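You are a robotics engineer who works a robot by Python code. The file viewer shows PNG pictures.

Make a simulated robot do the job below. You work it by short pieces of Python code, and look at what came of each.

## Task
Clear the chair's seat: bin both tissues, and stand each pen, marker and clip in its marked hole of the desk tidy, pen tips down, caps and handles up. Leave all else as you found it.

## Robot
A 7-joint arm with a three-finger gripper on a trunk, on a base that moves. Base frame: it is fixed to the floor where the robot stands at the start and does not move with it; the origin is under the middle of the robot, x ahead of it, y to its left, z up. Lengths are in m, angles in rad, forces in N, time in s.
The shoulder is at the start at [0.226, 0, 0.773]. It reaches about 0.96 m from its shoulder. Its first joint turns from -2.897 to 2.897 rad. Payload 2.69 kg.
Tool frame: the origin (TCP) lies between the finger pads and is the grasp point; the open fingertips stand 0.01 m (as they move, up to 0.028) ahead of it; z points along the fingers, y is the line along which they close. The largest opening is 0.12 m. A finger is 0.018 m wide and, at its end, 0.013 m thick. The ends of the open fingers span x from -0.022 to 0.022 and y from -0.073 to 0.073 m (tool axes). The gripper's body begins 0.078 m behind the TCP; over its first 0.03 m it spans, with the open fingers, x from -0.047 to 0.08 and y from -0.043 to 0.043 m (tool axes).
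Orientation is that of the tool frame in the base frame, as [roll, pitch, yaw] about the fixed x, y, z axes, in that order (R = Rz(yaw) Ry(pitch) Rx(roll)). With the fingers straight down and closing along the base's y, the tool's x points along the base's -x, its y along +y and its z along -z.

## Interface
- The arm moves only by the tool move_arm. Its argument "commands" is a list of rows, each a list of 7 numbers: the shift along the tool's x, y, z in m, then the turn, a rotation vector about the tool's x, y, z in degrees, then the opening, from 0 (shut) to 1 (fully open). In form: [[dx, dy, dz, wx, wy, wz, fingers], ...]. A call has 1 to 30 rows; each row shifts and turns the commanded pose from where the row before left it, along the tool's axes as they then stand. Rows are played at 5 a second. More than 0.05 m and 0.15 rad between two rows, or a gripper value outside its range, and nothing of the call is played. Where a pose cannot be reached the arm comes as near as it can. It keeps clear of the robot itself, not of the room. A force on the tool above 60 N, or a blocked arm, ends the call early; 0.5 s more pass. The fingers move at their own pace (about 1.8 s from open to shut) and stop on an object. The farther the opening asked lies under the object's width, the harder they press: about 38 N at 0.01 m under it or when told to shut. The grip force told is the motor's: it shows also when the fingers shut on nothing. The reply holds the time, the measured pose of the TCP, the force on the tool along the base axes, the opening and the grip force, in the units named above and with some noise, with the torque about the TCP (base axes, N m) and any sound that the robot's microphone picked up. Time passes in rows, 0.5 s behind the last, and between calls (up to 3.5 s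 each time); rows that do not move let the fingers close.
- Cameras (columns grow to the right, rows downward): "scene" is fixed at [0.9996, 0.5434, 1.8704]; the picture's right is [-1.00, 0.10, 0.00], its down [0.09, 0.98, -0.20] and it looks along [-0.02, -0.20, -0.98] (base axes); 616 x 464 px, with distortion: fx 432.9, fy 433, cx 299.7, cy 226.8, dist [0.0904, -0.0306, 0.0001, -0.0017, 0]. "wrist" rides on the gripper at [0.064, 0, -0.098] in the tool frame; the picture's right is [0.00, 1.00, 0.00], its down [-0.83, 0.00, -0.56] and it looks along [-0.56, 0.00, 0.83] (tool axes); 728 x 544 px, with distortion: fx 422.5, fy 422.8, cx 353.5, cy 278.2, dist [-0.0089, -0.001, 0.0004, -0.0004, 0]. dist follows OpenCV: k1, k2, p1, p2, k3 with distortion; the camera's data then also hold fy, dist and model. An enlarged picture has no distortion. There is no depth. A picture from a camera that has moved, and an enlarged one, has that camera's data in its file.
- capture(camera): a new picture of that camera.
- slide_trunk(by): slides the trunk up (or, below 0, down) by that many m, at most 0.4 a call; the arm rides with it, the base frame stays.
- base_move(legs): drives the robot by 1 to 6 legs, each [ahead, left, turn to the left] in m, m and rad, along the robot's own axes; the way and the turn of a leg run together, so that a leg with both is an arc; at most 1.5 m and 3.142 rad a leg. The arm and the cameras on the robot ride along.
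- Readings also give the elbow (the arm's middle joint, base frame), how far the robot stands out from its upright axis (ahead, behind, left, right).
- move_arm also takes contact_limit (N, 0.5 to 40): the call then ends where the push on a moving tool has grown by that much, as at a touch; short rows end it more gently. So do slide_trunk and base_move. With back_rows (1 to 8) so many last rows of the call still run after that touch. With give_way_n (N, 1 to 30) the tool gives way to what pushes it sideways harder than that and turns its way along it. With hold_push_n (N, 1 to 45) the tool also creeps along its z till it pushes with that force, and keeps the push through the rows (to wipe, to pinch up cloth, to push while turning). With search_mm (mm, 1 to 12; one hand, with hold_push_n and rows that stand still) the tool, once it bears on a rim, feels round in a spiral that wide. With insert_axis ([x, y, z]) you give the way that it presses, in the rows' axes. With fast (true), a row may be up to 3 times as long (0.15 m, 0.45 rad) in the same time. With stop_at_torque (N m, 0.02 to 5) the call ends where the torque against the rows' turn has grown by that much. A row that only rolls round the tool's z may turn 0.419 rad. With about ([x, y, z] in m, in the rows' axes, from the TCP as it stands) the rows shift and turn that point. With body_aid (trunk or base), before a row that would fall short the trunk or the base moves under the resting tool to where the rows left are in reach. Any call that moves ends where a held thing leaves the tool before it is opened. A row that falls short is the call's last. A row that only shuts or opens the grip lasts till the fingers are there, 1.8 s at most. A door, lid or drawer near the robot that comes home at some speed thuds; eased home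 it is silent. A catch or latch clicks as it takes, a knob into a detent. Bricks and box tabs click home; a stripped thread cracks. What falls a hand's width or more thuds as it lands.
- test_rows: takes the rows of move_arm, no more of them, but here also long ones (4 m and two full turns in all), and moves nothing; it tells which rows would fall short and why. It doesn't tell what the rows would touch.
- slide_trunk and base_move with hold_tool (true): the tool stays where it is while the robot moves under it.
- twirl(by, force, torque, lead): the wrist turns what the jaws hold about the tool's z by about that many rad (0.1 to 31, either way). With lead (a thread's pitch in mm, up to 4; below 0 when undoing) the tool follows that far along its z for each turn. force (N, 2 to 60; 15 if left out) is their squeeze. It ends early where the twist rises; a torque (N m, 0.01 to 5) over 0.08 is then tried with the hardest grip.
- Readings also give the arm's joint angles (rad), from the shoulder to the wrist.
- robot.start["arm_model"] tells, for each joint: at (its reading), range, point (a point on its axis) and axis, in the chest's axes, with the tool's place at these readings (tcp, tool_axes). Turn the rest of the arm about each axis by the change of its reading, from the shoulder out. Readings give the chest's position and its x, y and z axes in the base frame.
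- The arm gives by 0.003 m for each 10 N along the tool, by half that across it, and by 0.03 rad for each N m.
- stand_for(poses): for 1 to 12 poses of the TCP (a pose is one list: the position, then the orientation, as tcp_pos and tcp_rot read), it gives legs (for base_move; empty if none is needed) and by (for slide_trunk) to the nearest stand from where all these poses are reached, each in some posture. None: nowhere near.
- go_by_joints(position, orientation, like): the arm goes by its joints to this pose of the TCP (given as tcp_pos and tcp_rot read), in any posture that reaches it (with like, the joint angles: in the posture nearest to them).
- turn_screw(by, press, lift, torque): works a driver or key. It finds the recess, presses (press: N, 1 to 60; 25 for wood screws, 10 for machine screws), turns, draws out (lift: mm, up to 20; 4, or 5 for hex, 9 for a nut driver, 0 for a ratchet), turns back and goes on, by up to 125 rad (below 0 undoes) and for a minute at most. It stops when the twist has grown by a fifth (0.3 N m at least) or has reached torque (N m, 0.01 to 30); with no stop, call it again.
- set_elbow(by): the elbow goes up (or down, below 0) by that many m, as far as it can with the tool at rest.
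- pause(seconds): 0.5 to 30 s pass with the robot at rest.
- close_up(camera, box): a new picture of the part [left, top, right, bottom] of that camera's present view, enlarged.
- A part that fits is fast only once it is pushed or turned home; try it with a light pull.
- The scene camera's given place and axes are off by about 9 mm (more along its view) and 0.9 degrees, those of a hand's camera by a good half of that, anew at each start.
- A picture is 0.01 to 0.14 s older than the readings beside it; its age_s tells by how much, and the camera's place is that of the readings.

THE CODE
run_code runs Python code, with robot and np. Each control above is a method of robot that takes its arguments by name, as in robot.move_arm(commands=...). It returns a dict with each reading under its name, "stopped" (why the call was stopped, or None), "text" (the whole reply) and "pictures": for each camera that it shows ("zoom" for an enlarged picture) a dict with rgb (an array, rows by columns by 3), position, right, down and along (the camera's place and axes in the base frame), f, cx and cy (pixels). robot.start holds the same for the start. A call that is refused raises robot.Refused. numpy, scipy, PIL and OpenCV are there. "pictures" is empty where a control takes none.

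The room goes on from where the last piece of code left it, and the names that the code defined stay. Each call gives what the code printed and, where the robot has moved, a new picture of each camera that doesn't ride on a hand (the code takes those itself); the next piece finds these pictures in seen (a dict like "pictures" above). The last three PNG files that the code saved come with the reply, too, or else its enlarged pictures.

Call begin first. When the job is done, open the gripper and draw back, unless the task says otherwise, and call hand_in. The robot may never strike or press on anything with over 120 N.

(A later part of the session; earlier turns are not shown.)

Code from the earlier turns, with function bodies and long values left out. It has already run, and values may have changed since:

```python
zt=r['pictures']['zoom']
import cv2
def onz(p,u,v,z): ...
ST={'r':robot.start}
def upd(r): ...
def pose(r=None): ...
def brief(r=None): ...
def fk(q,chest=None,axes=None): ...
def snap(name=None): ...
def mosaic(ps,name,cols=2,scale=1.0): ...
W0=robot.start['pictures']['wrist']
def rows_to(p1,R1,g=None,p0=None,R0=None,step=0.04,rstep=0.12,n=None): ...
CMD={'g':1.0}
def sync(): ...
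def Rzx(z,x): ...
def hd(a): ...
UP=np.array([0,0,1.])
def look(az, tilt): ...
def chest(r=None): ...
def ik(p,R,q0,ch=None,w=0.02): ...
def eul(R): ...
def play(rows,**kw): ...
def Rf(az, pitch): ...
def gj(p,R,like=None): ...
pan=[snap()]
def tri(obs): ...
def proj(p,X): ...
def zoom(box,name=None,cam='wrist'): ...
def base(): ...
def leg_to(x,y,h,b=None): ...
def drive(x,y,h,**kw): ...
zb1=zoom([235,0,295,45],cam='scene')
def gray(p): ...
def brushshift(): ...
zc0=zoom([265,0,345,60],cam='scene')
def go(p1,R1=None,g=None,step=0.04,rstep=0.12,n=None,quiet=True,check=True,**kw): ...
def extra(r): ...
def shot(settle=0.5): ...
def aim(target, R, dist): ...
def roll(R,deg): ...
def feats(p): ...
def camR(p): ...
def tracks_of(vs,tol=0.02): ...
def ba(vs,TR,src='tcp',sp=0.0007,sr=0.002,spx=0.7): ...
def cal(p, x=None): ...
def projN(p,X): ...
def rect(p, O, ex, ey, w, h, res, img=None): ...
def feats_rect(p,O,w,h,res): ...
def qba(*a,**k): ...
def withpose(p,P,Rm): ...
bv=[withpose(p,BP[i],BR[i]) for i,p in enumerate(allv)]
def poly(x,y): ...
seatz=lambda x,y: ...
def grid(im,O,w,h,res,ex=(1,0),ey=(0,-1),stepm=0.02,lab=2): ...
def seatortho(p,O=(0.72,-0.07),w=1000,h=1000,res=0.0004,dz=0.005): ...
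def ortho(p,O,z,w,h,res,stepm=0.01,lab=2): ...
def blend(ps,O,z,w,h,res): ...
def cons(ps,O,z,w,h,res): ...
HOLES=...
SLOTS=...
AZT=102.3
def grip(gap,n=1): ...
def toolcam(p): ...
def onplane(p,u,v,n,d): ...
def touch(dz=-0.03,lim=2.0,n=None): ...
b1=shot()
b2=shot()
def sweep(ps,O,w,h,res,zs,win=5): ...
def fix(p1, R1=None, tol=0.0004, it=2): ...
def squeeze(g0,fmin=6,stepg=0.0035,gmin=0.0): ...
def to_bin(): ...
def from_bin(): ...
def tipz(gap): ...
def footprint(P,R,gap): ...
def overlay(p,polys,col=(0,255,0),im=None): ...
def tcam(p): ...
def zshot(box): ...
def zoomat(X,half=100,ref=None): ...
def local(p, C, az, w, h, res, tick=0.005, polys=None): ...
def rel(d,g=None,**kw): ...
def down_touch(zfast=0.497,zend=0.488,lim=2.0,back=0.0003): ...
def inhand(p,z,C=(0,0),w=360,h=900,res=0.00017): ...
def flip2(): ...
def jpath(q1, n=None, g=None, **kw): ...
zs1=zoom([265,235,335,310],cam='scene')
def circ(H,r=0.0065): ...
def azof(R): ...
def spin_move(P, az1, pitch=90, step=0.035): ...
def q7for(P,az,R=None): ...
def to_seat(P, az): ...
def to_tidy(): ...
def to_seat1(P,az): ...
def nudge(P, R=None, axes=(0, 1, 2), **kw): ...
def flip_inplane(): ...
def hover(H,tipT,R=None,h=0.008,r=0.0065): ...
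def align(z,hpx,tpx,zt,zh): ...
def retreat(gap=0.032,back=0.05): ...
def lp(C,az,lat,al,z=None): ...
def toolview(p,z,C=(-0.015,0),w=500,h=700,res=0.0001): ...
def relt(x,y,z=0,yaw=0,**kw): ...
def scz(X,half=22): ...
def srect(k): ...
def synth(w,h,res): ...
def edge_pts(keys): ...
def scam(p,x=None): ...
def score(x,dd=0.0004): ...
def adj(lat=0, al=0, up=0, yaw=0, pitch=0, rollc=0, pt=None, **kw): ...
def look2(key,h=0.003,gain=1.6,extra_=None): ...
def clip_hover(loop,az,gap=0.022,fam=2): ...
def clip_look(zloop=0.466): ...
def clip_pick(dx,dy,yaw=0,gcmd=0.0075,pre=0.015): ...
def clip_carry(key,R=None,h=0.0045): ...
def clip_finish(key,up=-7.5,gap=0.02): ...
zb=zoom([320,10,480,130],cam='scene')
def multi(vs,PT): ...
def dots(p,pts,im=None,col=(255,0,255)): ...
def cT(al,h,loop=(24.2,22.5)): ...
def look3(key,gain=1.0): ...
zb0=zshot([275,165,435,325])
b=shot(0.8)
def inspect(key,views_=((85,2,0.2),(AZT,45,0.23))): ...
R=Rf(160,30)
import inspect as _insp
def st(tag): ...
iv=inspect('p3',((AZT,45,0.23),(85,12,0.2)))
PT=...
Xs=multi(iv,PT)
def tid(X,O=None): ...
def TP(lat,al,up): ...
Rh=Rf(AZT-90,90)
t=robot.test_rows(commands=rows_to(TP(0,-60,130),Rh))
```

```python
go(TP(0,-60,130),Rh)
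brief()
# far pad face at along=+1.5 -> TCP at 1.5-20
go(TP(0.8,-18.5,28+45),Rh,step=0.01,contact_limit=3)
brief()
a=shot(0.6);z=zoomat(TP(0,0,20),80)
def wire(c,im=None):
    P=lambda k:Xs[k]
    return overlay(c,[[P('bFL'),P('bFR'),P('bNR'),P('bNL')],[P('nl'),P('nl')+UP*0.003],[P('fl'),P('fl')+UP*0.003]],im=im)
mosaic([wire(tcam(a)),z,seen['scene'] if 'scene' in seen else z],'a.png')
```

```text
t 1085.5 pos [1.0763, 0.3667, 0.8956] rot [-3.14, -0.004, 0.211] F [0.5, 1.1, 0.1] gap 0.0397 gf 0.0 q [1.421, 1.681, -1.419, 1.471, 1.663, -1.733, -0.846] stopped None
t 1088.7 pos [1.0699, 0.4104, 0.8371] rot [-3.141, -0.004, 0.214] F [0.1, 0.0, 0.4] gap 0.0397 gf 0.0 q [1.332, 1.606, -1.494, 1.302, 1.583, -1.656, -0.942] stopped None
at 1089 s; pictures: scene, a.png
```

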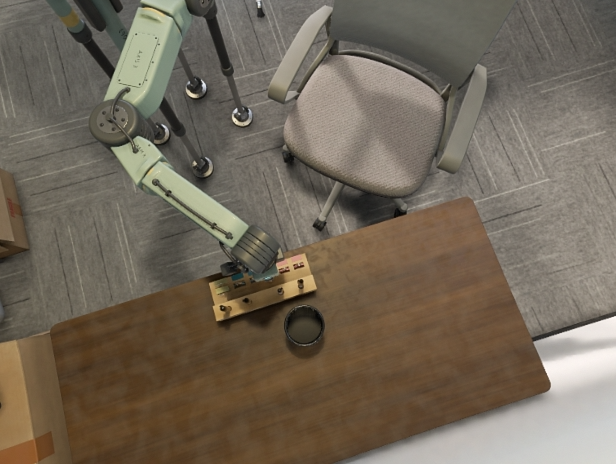

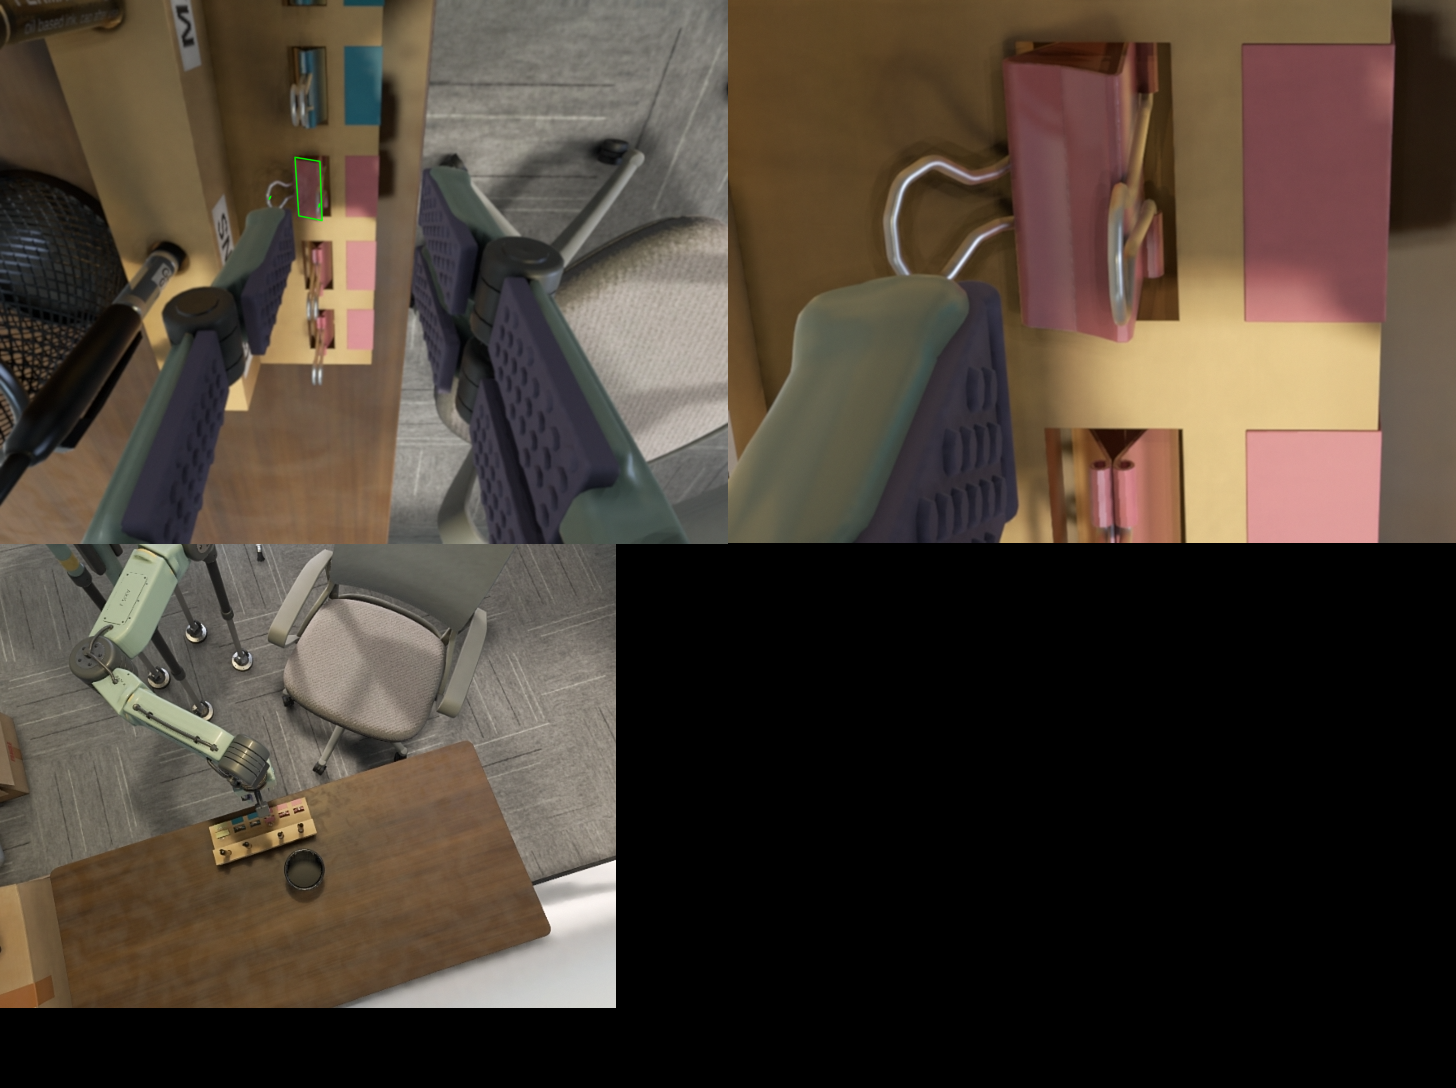

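```python
def side(tag='',name='a.png'):
    r=upd(robot.pause(seconds=0.6));p,R=pose();g=r['finger_gap']
    tip=p+R@np.array([0,-g/2,tipz(g)])
    print(tag,'pad tip',tid(tip),'F',r['mean force'],'cmd',tid(CMD['p']+CMD['R']@np.array([0,-g/2,tipz(g)])))
    return zoomat(TP(0,0,8),70)
z0=side('hover')
go(TP(0.8,-20,28+24),Rh,step=0.005,contact_limit=1.5)
z1=side('24')
mosaic([z0,z1,shot(0)],'a.png')
```

```text
hover pad tip [ 1.4  3.7 43.8] F [0.19, -0.01, 0.19] cmd [ 0.8  1.4 45. ]
24 pad tip [ 1.5  1.6 22.7] F [0.25, -0.13, 0.09] cmd [ 0.8 -0.2 24. ]
at 1092 s; pictures: scene, a.png
```

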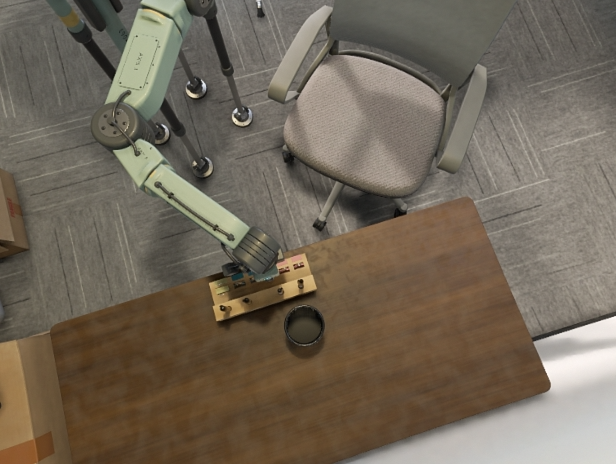

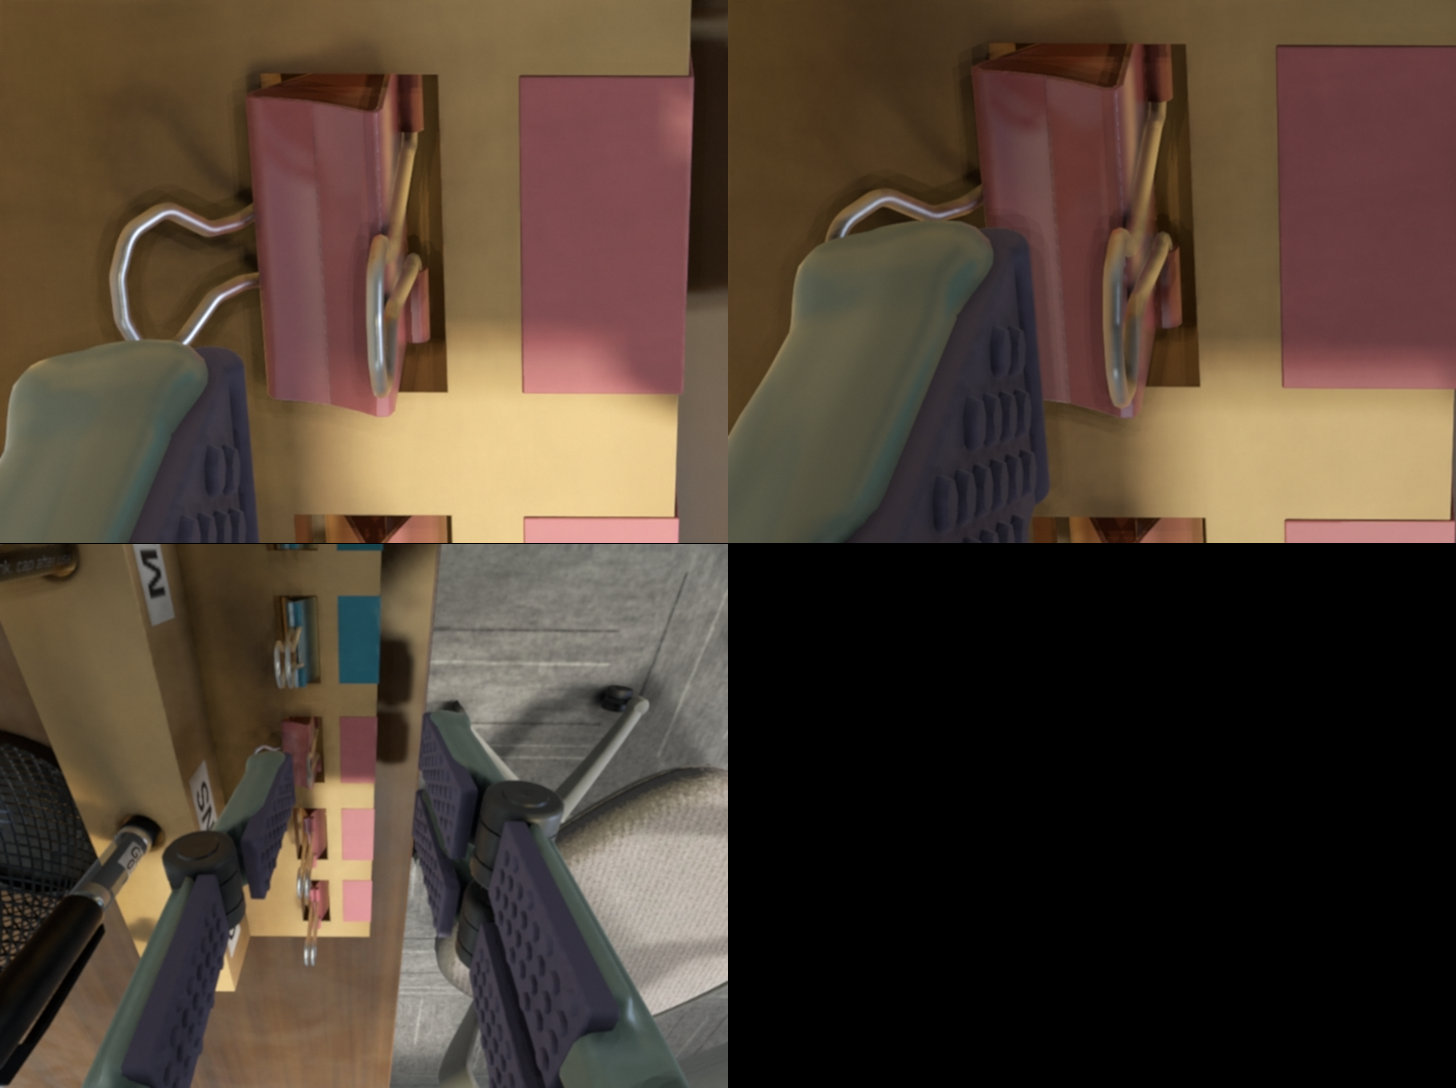

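```python
go(TP(0.5,-21.8,28+24),Rh,step=0.002)
go(TP(0.5,-21.8,28+14),Rh,step=0.002,contact_limit=1.5)
z0=side('down')
zs=[z0]
if not ST['r']['stopped']:
    for al in (-25.8,-29.8):
        r=go(TP(0.5,al,28+14),Rh,step=0.001,contact_limit=1.5)
        zs.append(side(al))
        if r['stopped']: break
mosaic(zs,'a.png')
```

```text
down pad tip [ 1.1 -0.9 14.1] F [0.06, 0.0, -0.23] cmd [ 0.5 -1.9 14. ]
-25.8 pad tip [ 1.  -4.6 14.3] F [0.16, -0.15, 0.05] cmd [ 0.5 -5.9 14. ]
-29.8 pad tip [  1.  -10.3  12.8] F [0.13, 0.04, -0.06] cmd [ 0.5 -9.9 14. ]
at 1098 s; pictures: scene, a.png
```

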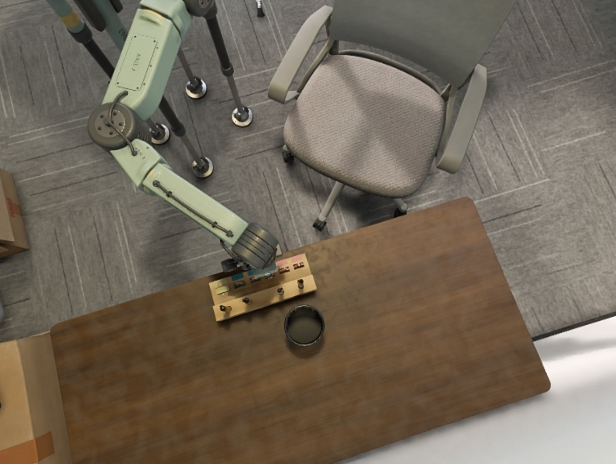

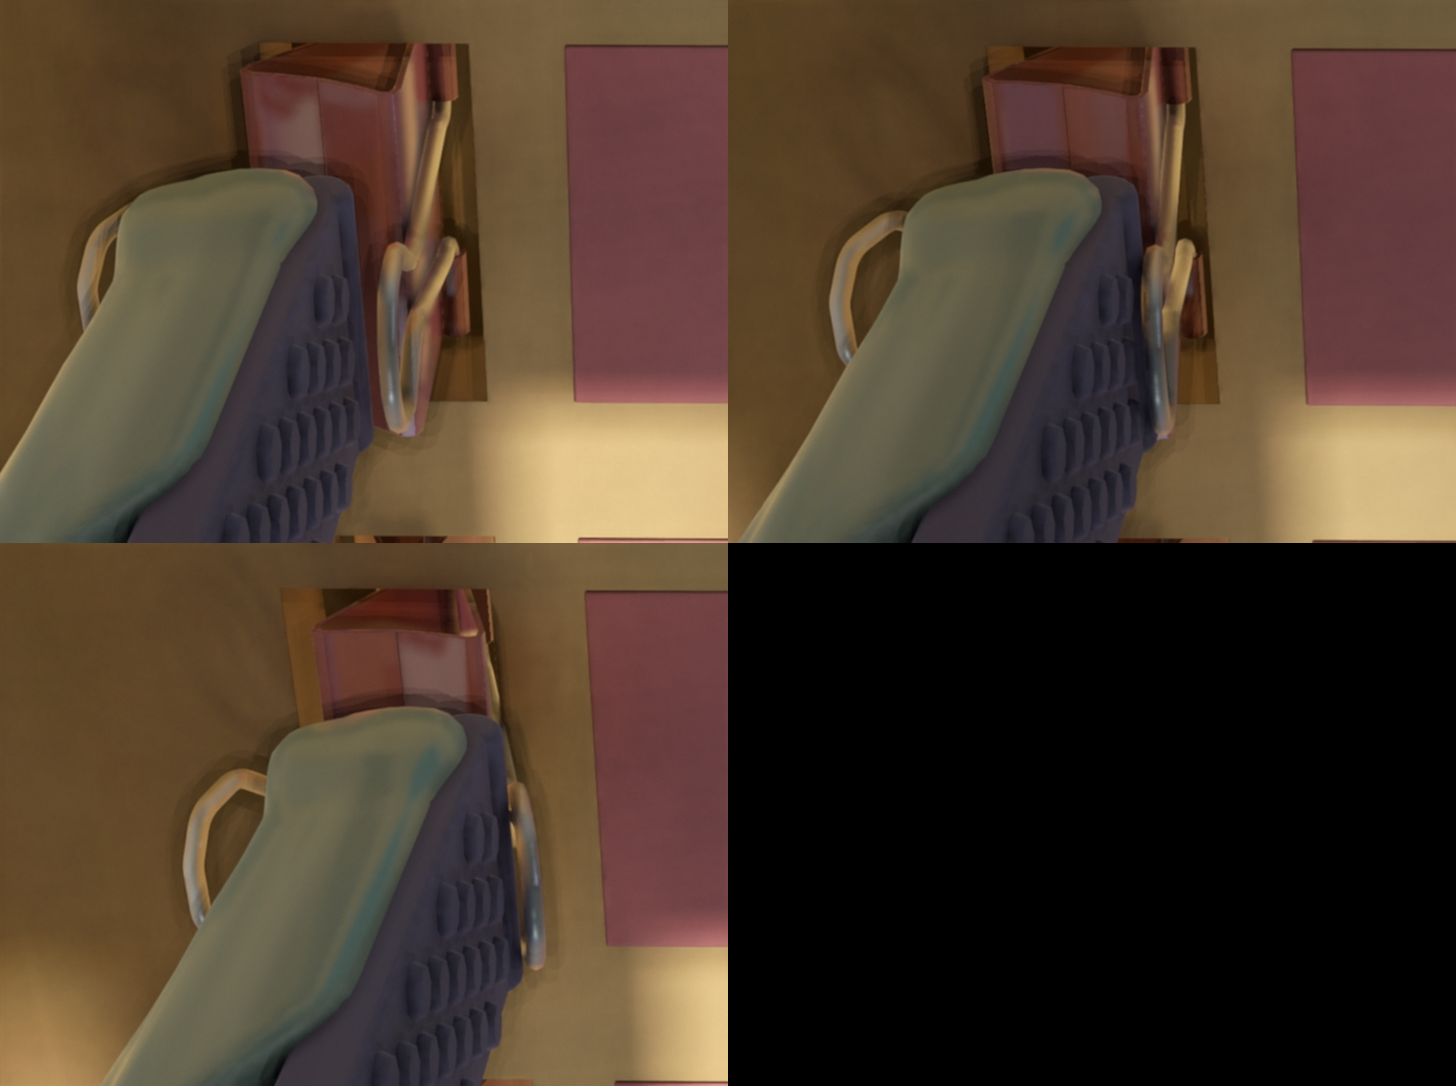

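```python
zs=[]
for al in (-30.9,-32.0,-33.0):
    r=go(TP(0.5,al,28+14.5),Rh,step=0.0006,contact_limit=1.5)
    zs.append(side(al))
    if r['stopped'] or np.linalg.norm(ST['r']['mean force'])>0.8: break
mosaic(zs,'a.png')
```

```text
-30.9 pad tip [  0.2 -10.3  12.9] F [-0.09, -0.01, 0.04] cmd [  0.5 -11.1  14.5]
-32.0 pad tip [  0.6 -10.2  13.7] F [-0.03, 0.15, 0.01] cmd [  0.5 -12.1  14.5]
-33.0 pad tip [  2.4 -11.9  13.6] F [0.28, -0.3, 0.25] cmd [  0.5 -13.4  14.5]
at 1102 s; pictures: scene, a.png
```

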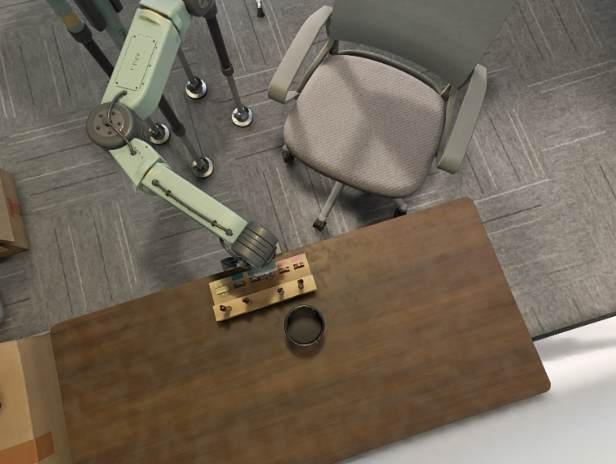

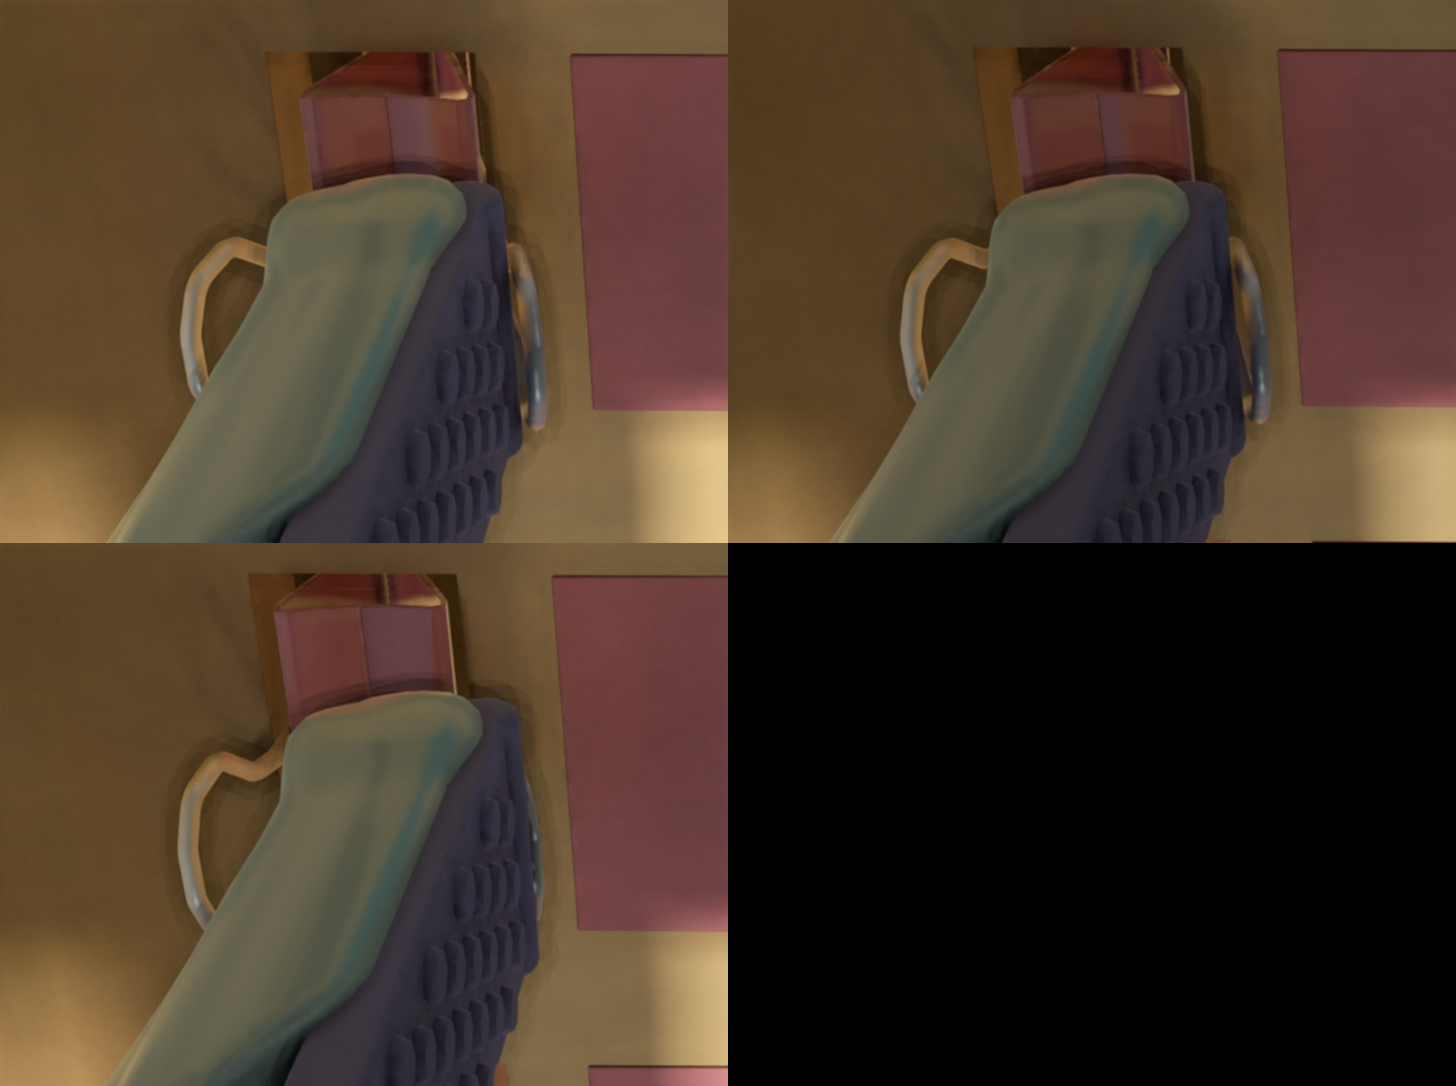

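```python
go(TP(0.5,-32.0,28+18),Rh,step=0.001,contact_limit=1.5)
z0=side('lift')
go(TP(0.5,-28.0,28+45),Rh,step=0.005)
z1=side('up')
mosaic([z0,z1],'b.png')
go(TP(0,-60,130),Rh,step=0.02)
go(TP(0,-60,130),Rf(AZT,88))
go(TP(0,-80,120),Rf(AZT,55),step=0.02)
grip(0.06)
iv=inspect('p3',((AZT,45,0.23),(85,12,0.2)))
zC=scz(SLOTS['p3']+[0,0,0.01],25)
mosaic(iv+[zC,z1],'a.png')
```

```text
lift pad tip [  1.7 -10.5  17.6] F [-0.04, 0.31, -0.17] cmd [  0.5 -12.1  18. ]
up pad tip [ 1.6 -6.7 44.1] F [-0.18, 0.12, -0.26] cmd [ 0.5 -8.1 45. ]
gap 0.0605 gf 0.1 F [-0.3, -0.2, 0.1] None ['mean force: [-0.18, 0.2, 0.11]']
at 1117 s; pictures: scene, b.png, a.png
```

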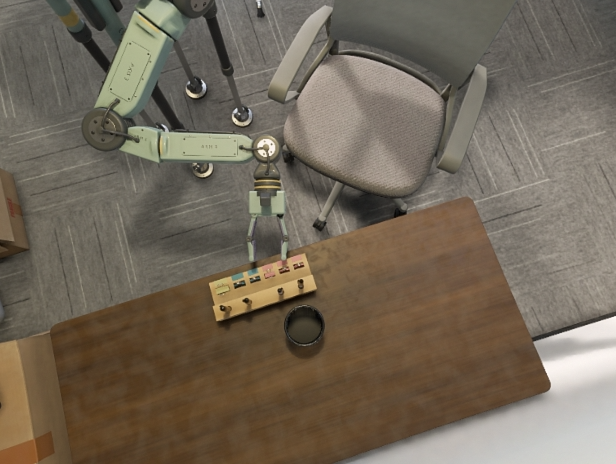

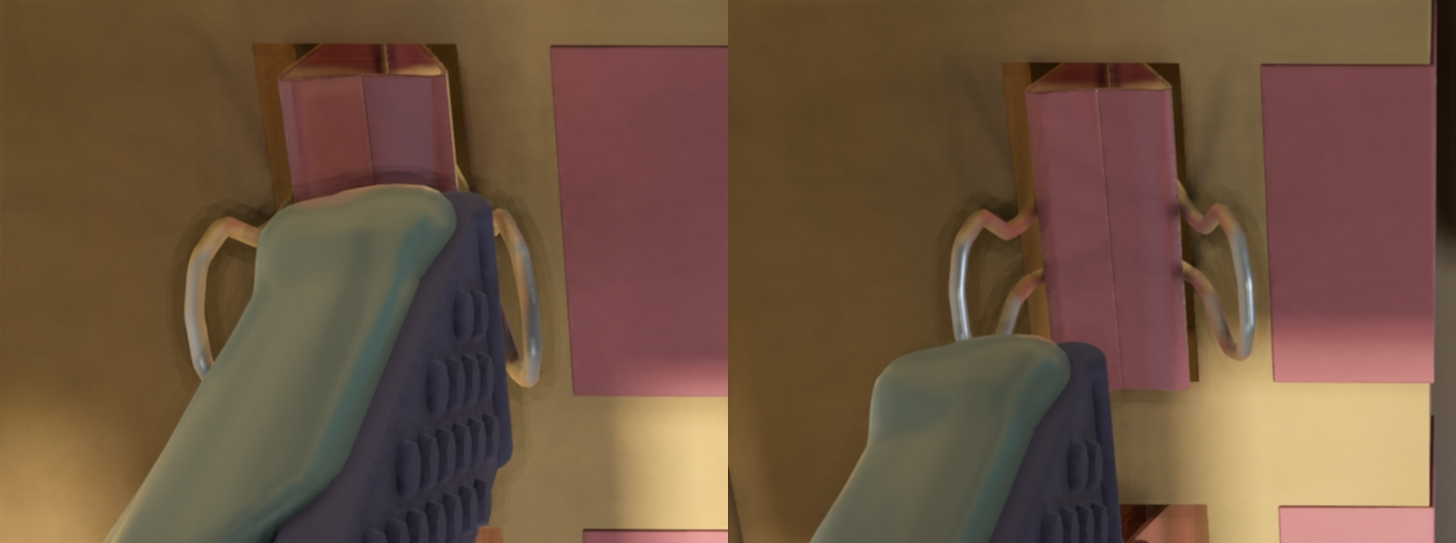

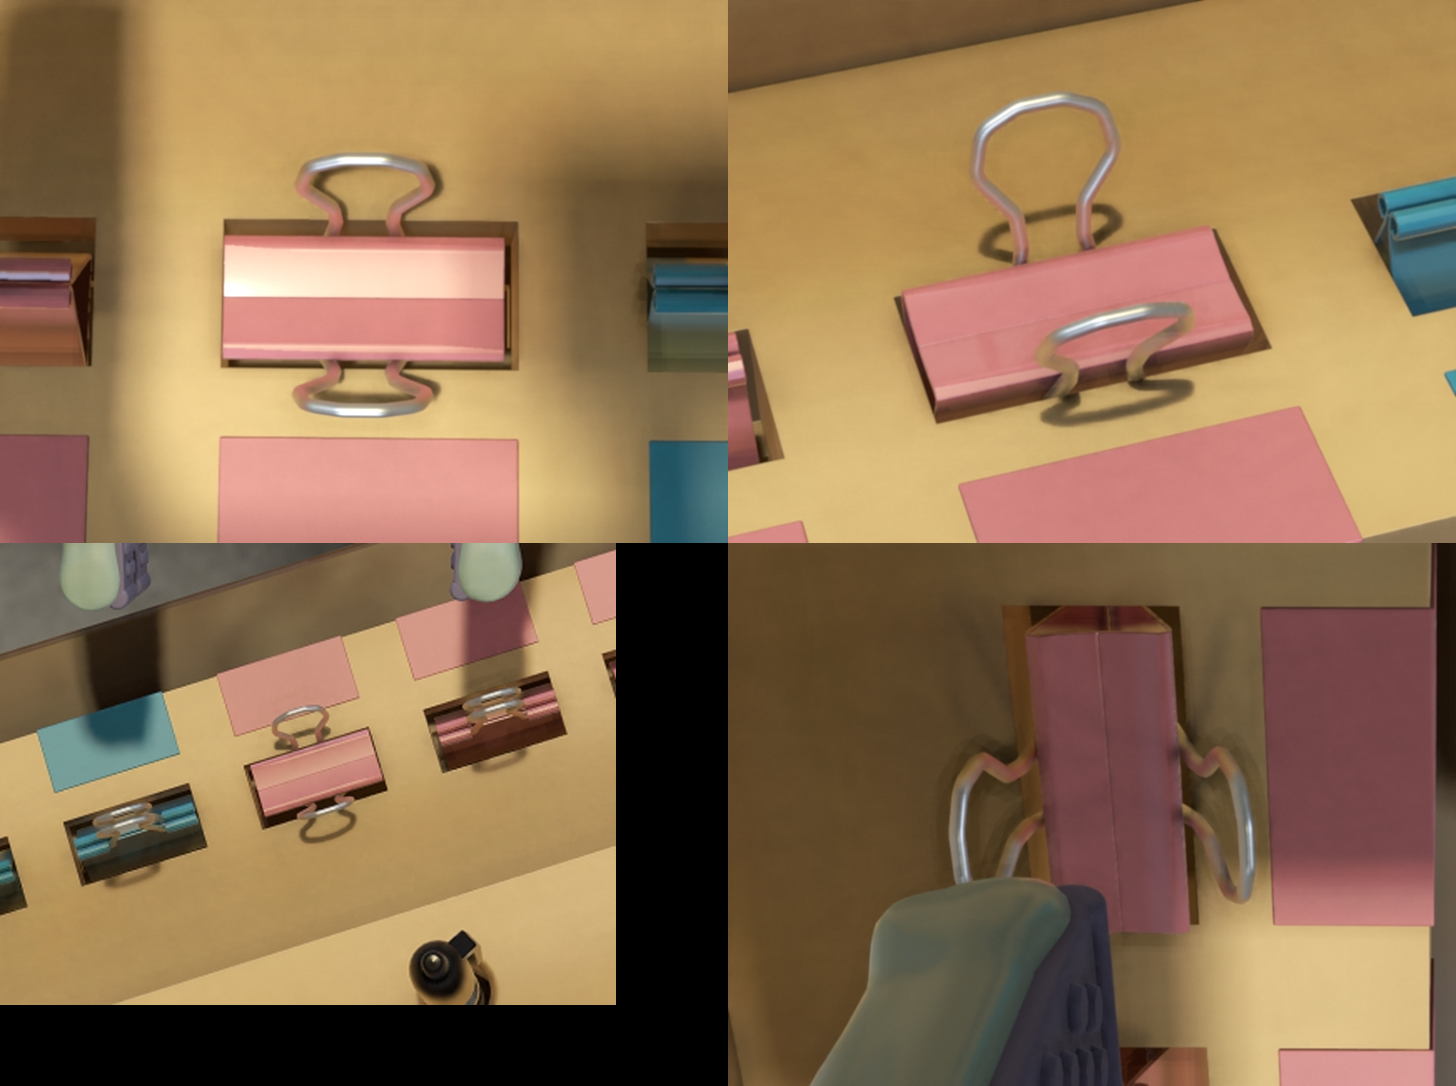

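```python
PT={'bFL':[(224,237),(175,291)],'bFR':[(504,239),(486,228)],'bNL':[(223,357),(206,398)],'bNR':[(504,360),(525,331)],
 'sFL':[(223,219),(167,298)],'sNL':[(220,367),(209,423)],'sNR':[(519,369),(543,348)],'nl':[(363,410),(390,314)],'fl':[(366,160),(322,101)],
 'labFL':[(219,437),(231,485)],'labFR':[(518,439),(572,407)]}
Xs=multi(iv,PT)
for k,v in Xs.items(): print(k,tid(v))
grip(0.12)
C=TP(22,25,45)
R=Rf(AZT,5);go(aim(C,R,0.33),R,step=0.02);a=shot(0.6)
z=zoomat(C,230)
zs=scz(TP(22,15,20),60)
mosaic([a,z,zs],'a.png')
brief()
```

```text
rms 0.6309596521944301
bFL [-13.4   3.9   3.4]
bFR [11.7  3.9  3. ]
bNL [-13.6  -6.8   2.7]
bNR [11.4 -6.8  2.2]
sFL [-13.7   6.1   0.4]
sNL [-13.8  -7.4   0.6]
sNR [12.8 -7.3  0.4]
nl [ -1.3 -13.   14.4]
fl [-0.6  7.9 16.2]
labFL [-13.7 -13.7   0.7]
labFR [ 12.8 -13.6   0.5]
gap 0.1201 gf 0.1 F [-0.1, 0.4, -0.5] None ['mean force: [-0.22, -0.04, 0.08]']
Traceback (most recent call last):
  File "code136", line 8, in <module>
    R=Rf(AZT,5);go(aim(C,R,0.33),R,step=0.02);a=shot(0.6)
                ~~^^^^^^^^^^^^^^^^^^^^^^^^^^^
  File "code20", line 9, in go
    raise RuntimeError(t['text'])
RuntimeError: would fall short: row 8 (row 8: joint 4 at its end (1 is at the shoulder); short by 0.009 m and 0.017 rad; the last pose is in reach with the trunk moved by -0.15 m; with body_aid the robot looks for a place from which the rows are in reach)
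at 1118 s; pictures: scene
```

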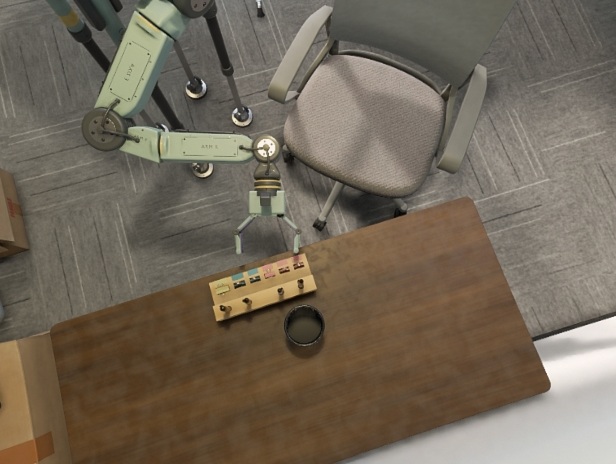

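```python
R=Rf(AZT,8);P=aim(C,R,0.28);print(P)
go(P,R,step=0.02);a=shot(0.6)
z=zoomat(C,260)
zs=scz(TP(22,15,20),60)
mosaic([a,z,zs],'a.png')
brief()
```

```text
[1.107  0.3369 0.9202]
t 1120.8 pos [1.1058, 0.3386, 0.9198] rot [3.123, -1.43, 1.802] F [-0.3, 0.3, -0.9] gap 0.1201 gf 0.0 q [2.011, 1.457, -1.789, 2.436, -0.108, -1.1, -1.585] stopped None
at 1121 s; pictures: scene, a.png
```

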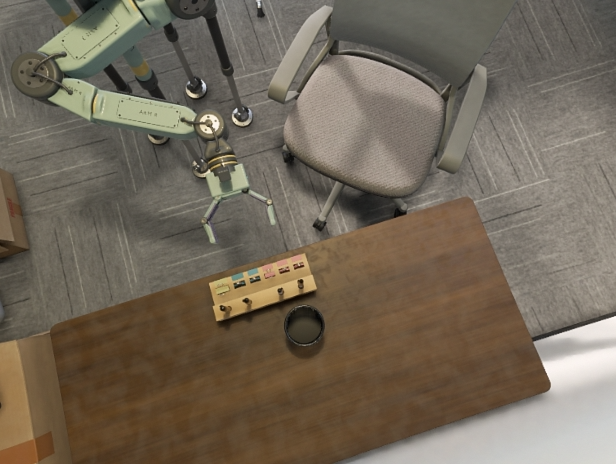

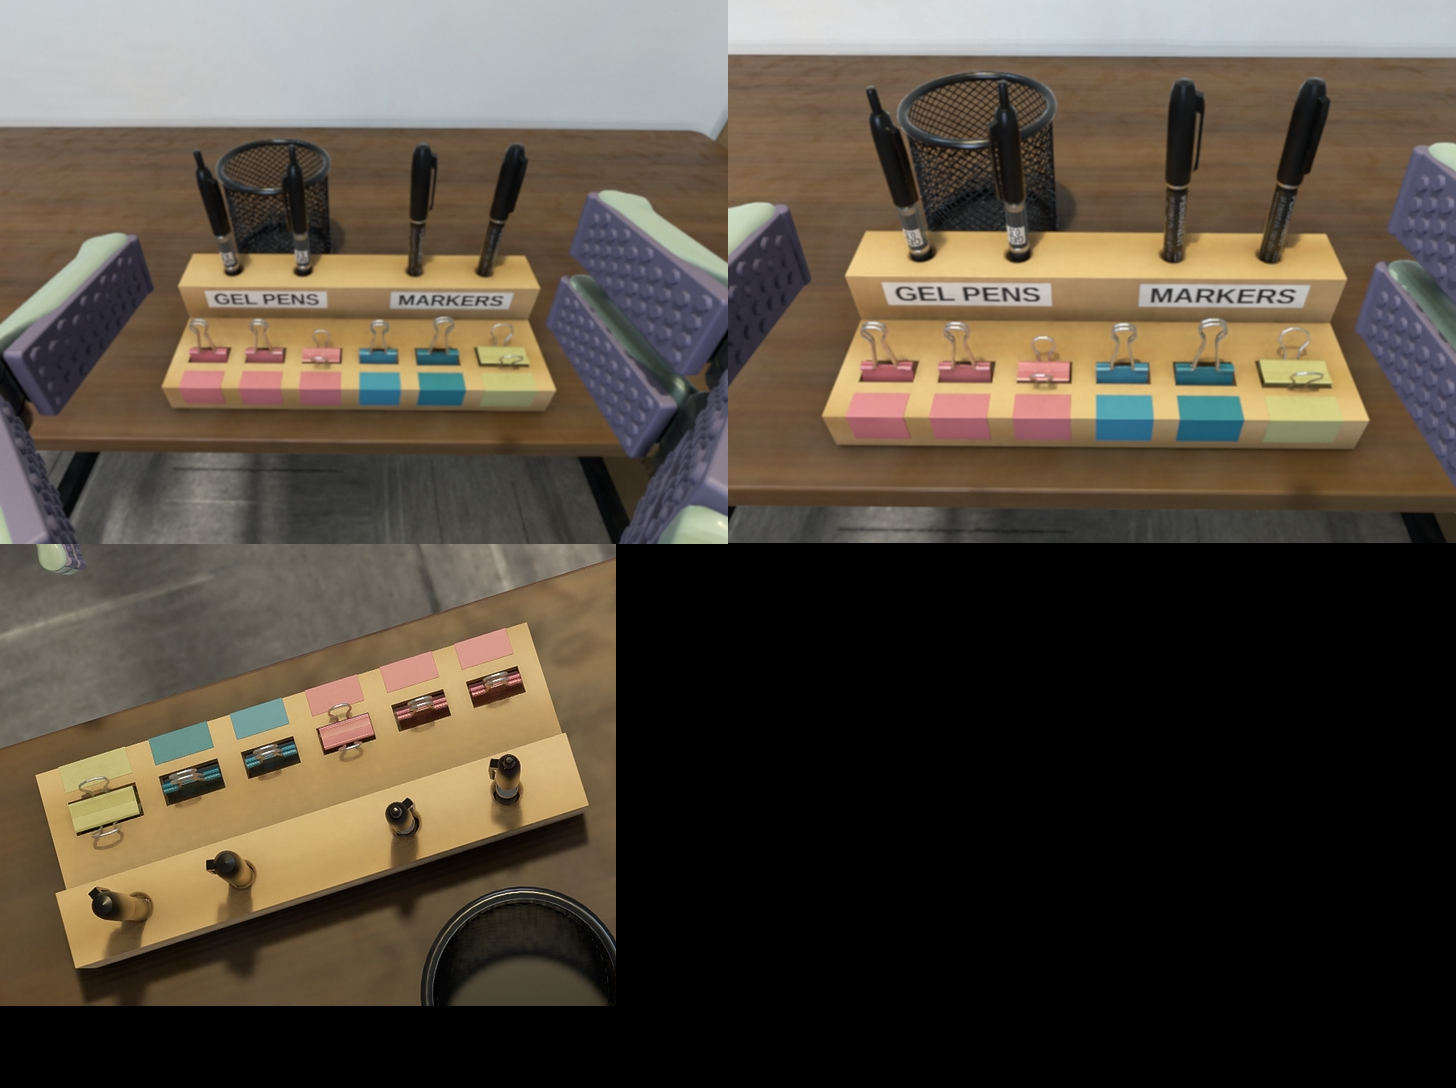

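```python
s0=robot.start['pictures']['scene']['rgb'];s1=robot.capture(camera='scene')['pictures']['scene']['rgb']
d=np.clip(np.abs(cv2.GaussianBlur(s0,(3,3),0).astype(int)-cv2.GaussianBlur(s1,(3,3),0))*3,0,255).astype(np.uint8)
zs=robot.close_up(camera='scene',box=[255,35,495,215])['pictures']['zoom']
mosaic([s0,s1,d,zs],'a.png')
def ispic(v): return isinstance(v,dict) and 'rgb' in v
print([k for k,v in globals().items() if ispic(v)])
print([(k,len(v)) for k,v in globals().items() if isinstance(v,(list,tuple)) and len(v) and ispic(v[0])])
import glob; print(sorted(glob.glob('*.png')))
```

```text
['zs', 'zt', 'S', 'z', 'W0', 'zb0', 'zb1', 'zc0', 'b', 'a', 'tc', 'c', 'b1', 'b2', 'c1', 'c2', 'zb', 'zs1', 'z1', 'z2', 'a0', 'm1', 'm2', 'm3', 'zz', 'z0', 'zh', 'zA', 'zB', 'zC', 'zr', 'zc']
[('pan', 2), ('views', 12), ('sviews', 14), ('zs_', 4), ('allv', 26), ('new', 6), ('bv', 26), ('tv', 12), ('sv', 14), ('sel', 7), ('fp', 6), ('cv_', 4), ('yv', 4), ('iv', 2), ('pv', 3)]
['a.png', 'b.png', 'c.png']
at 1121 s; pictures: a.png
```

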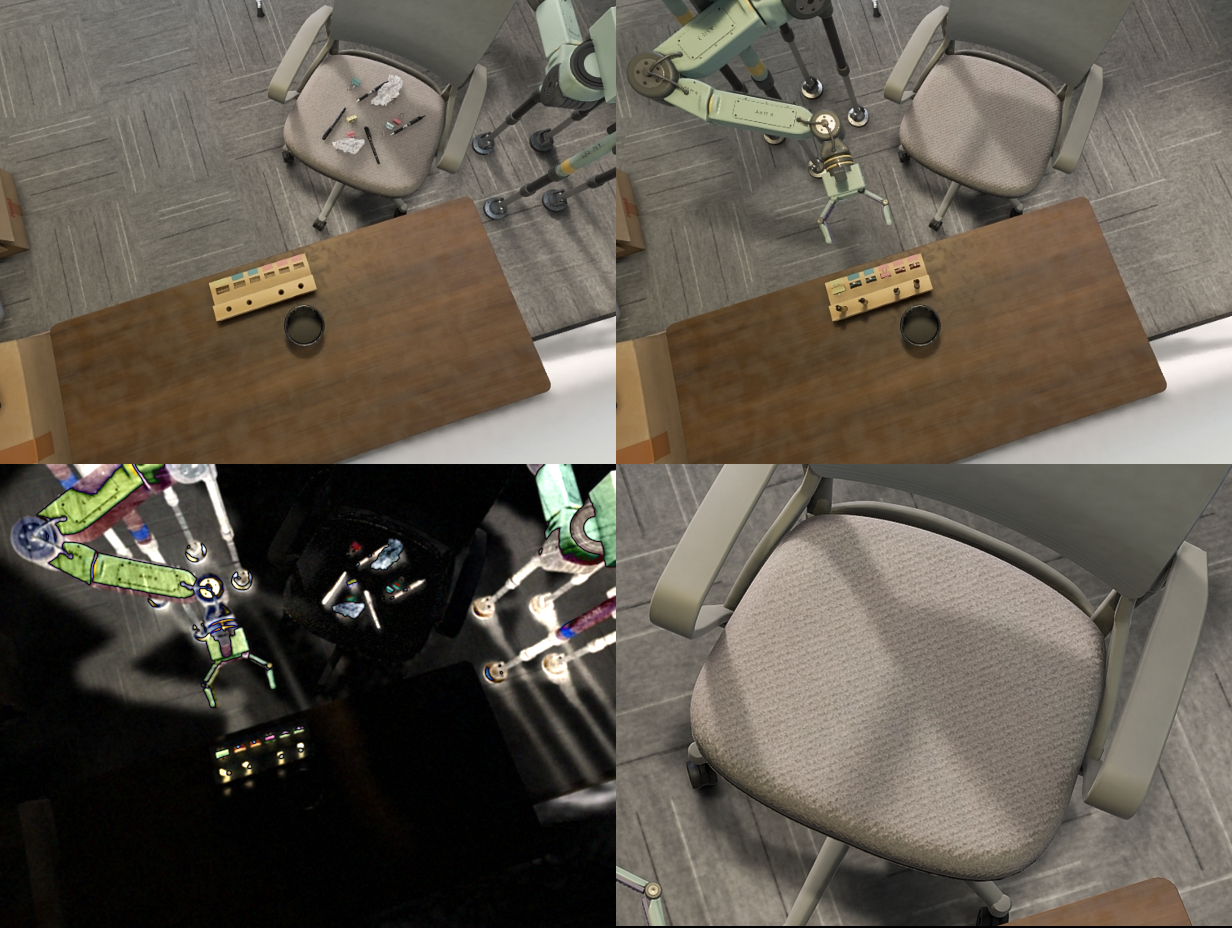

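```python
mosaic(bv[::3][:9],'a.png',cols=3,scale=0.66)
mosaic(list(pan)+[W0,zb0,zb1,zc0],'b.png',cols=3,scale=0.66)
mosaic([b,b1,b2,zb,zt,zs1],'c.png',cols=3,scale=0.66)
```

```text
at 1121 s; pictures: a.png, b.png, c.png
```

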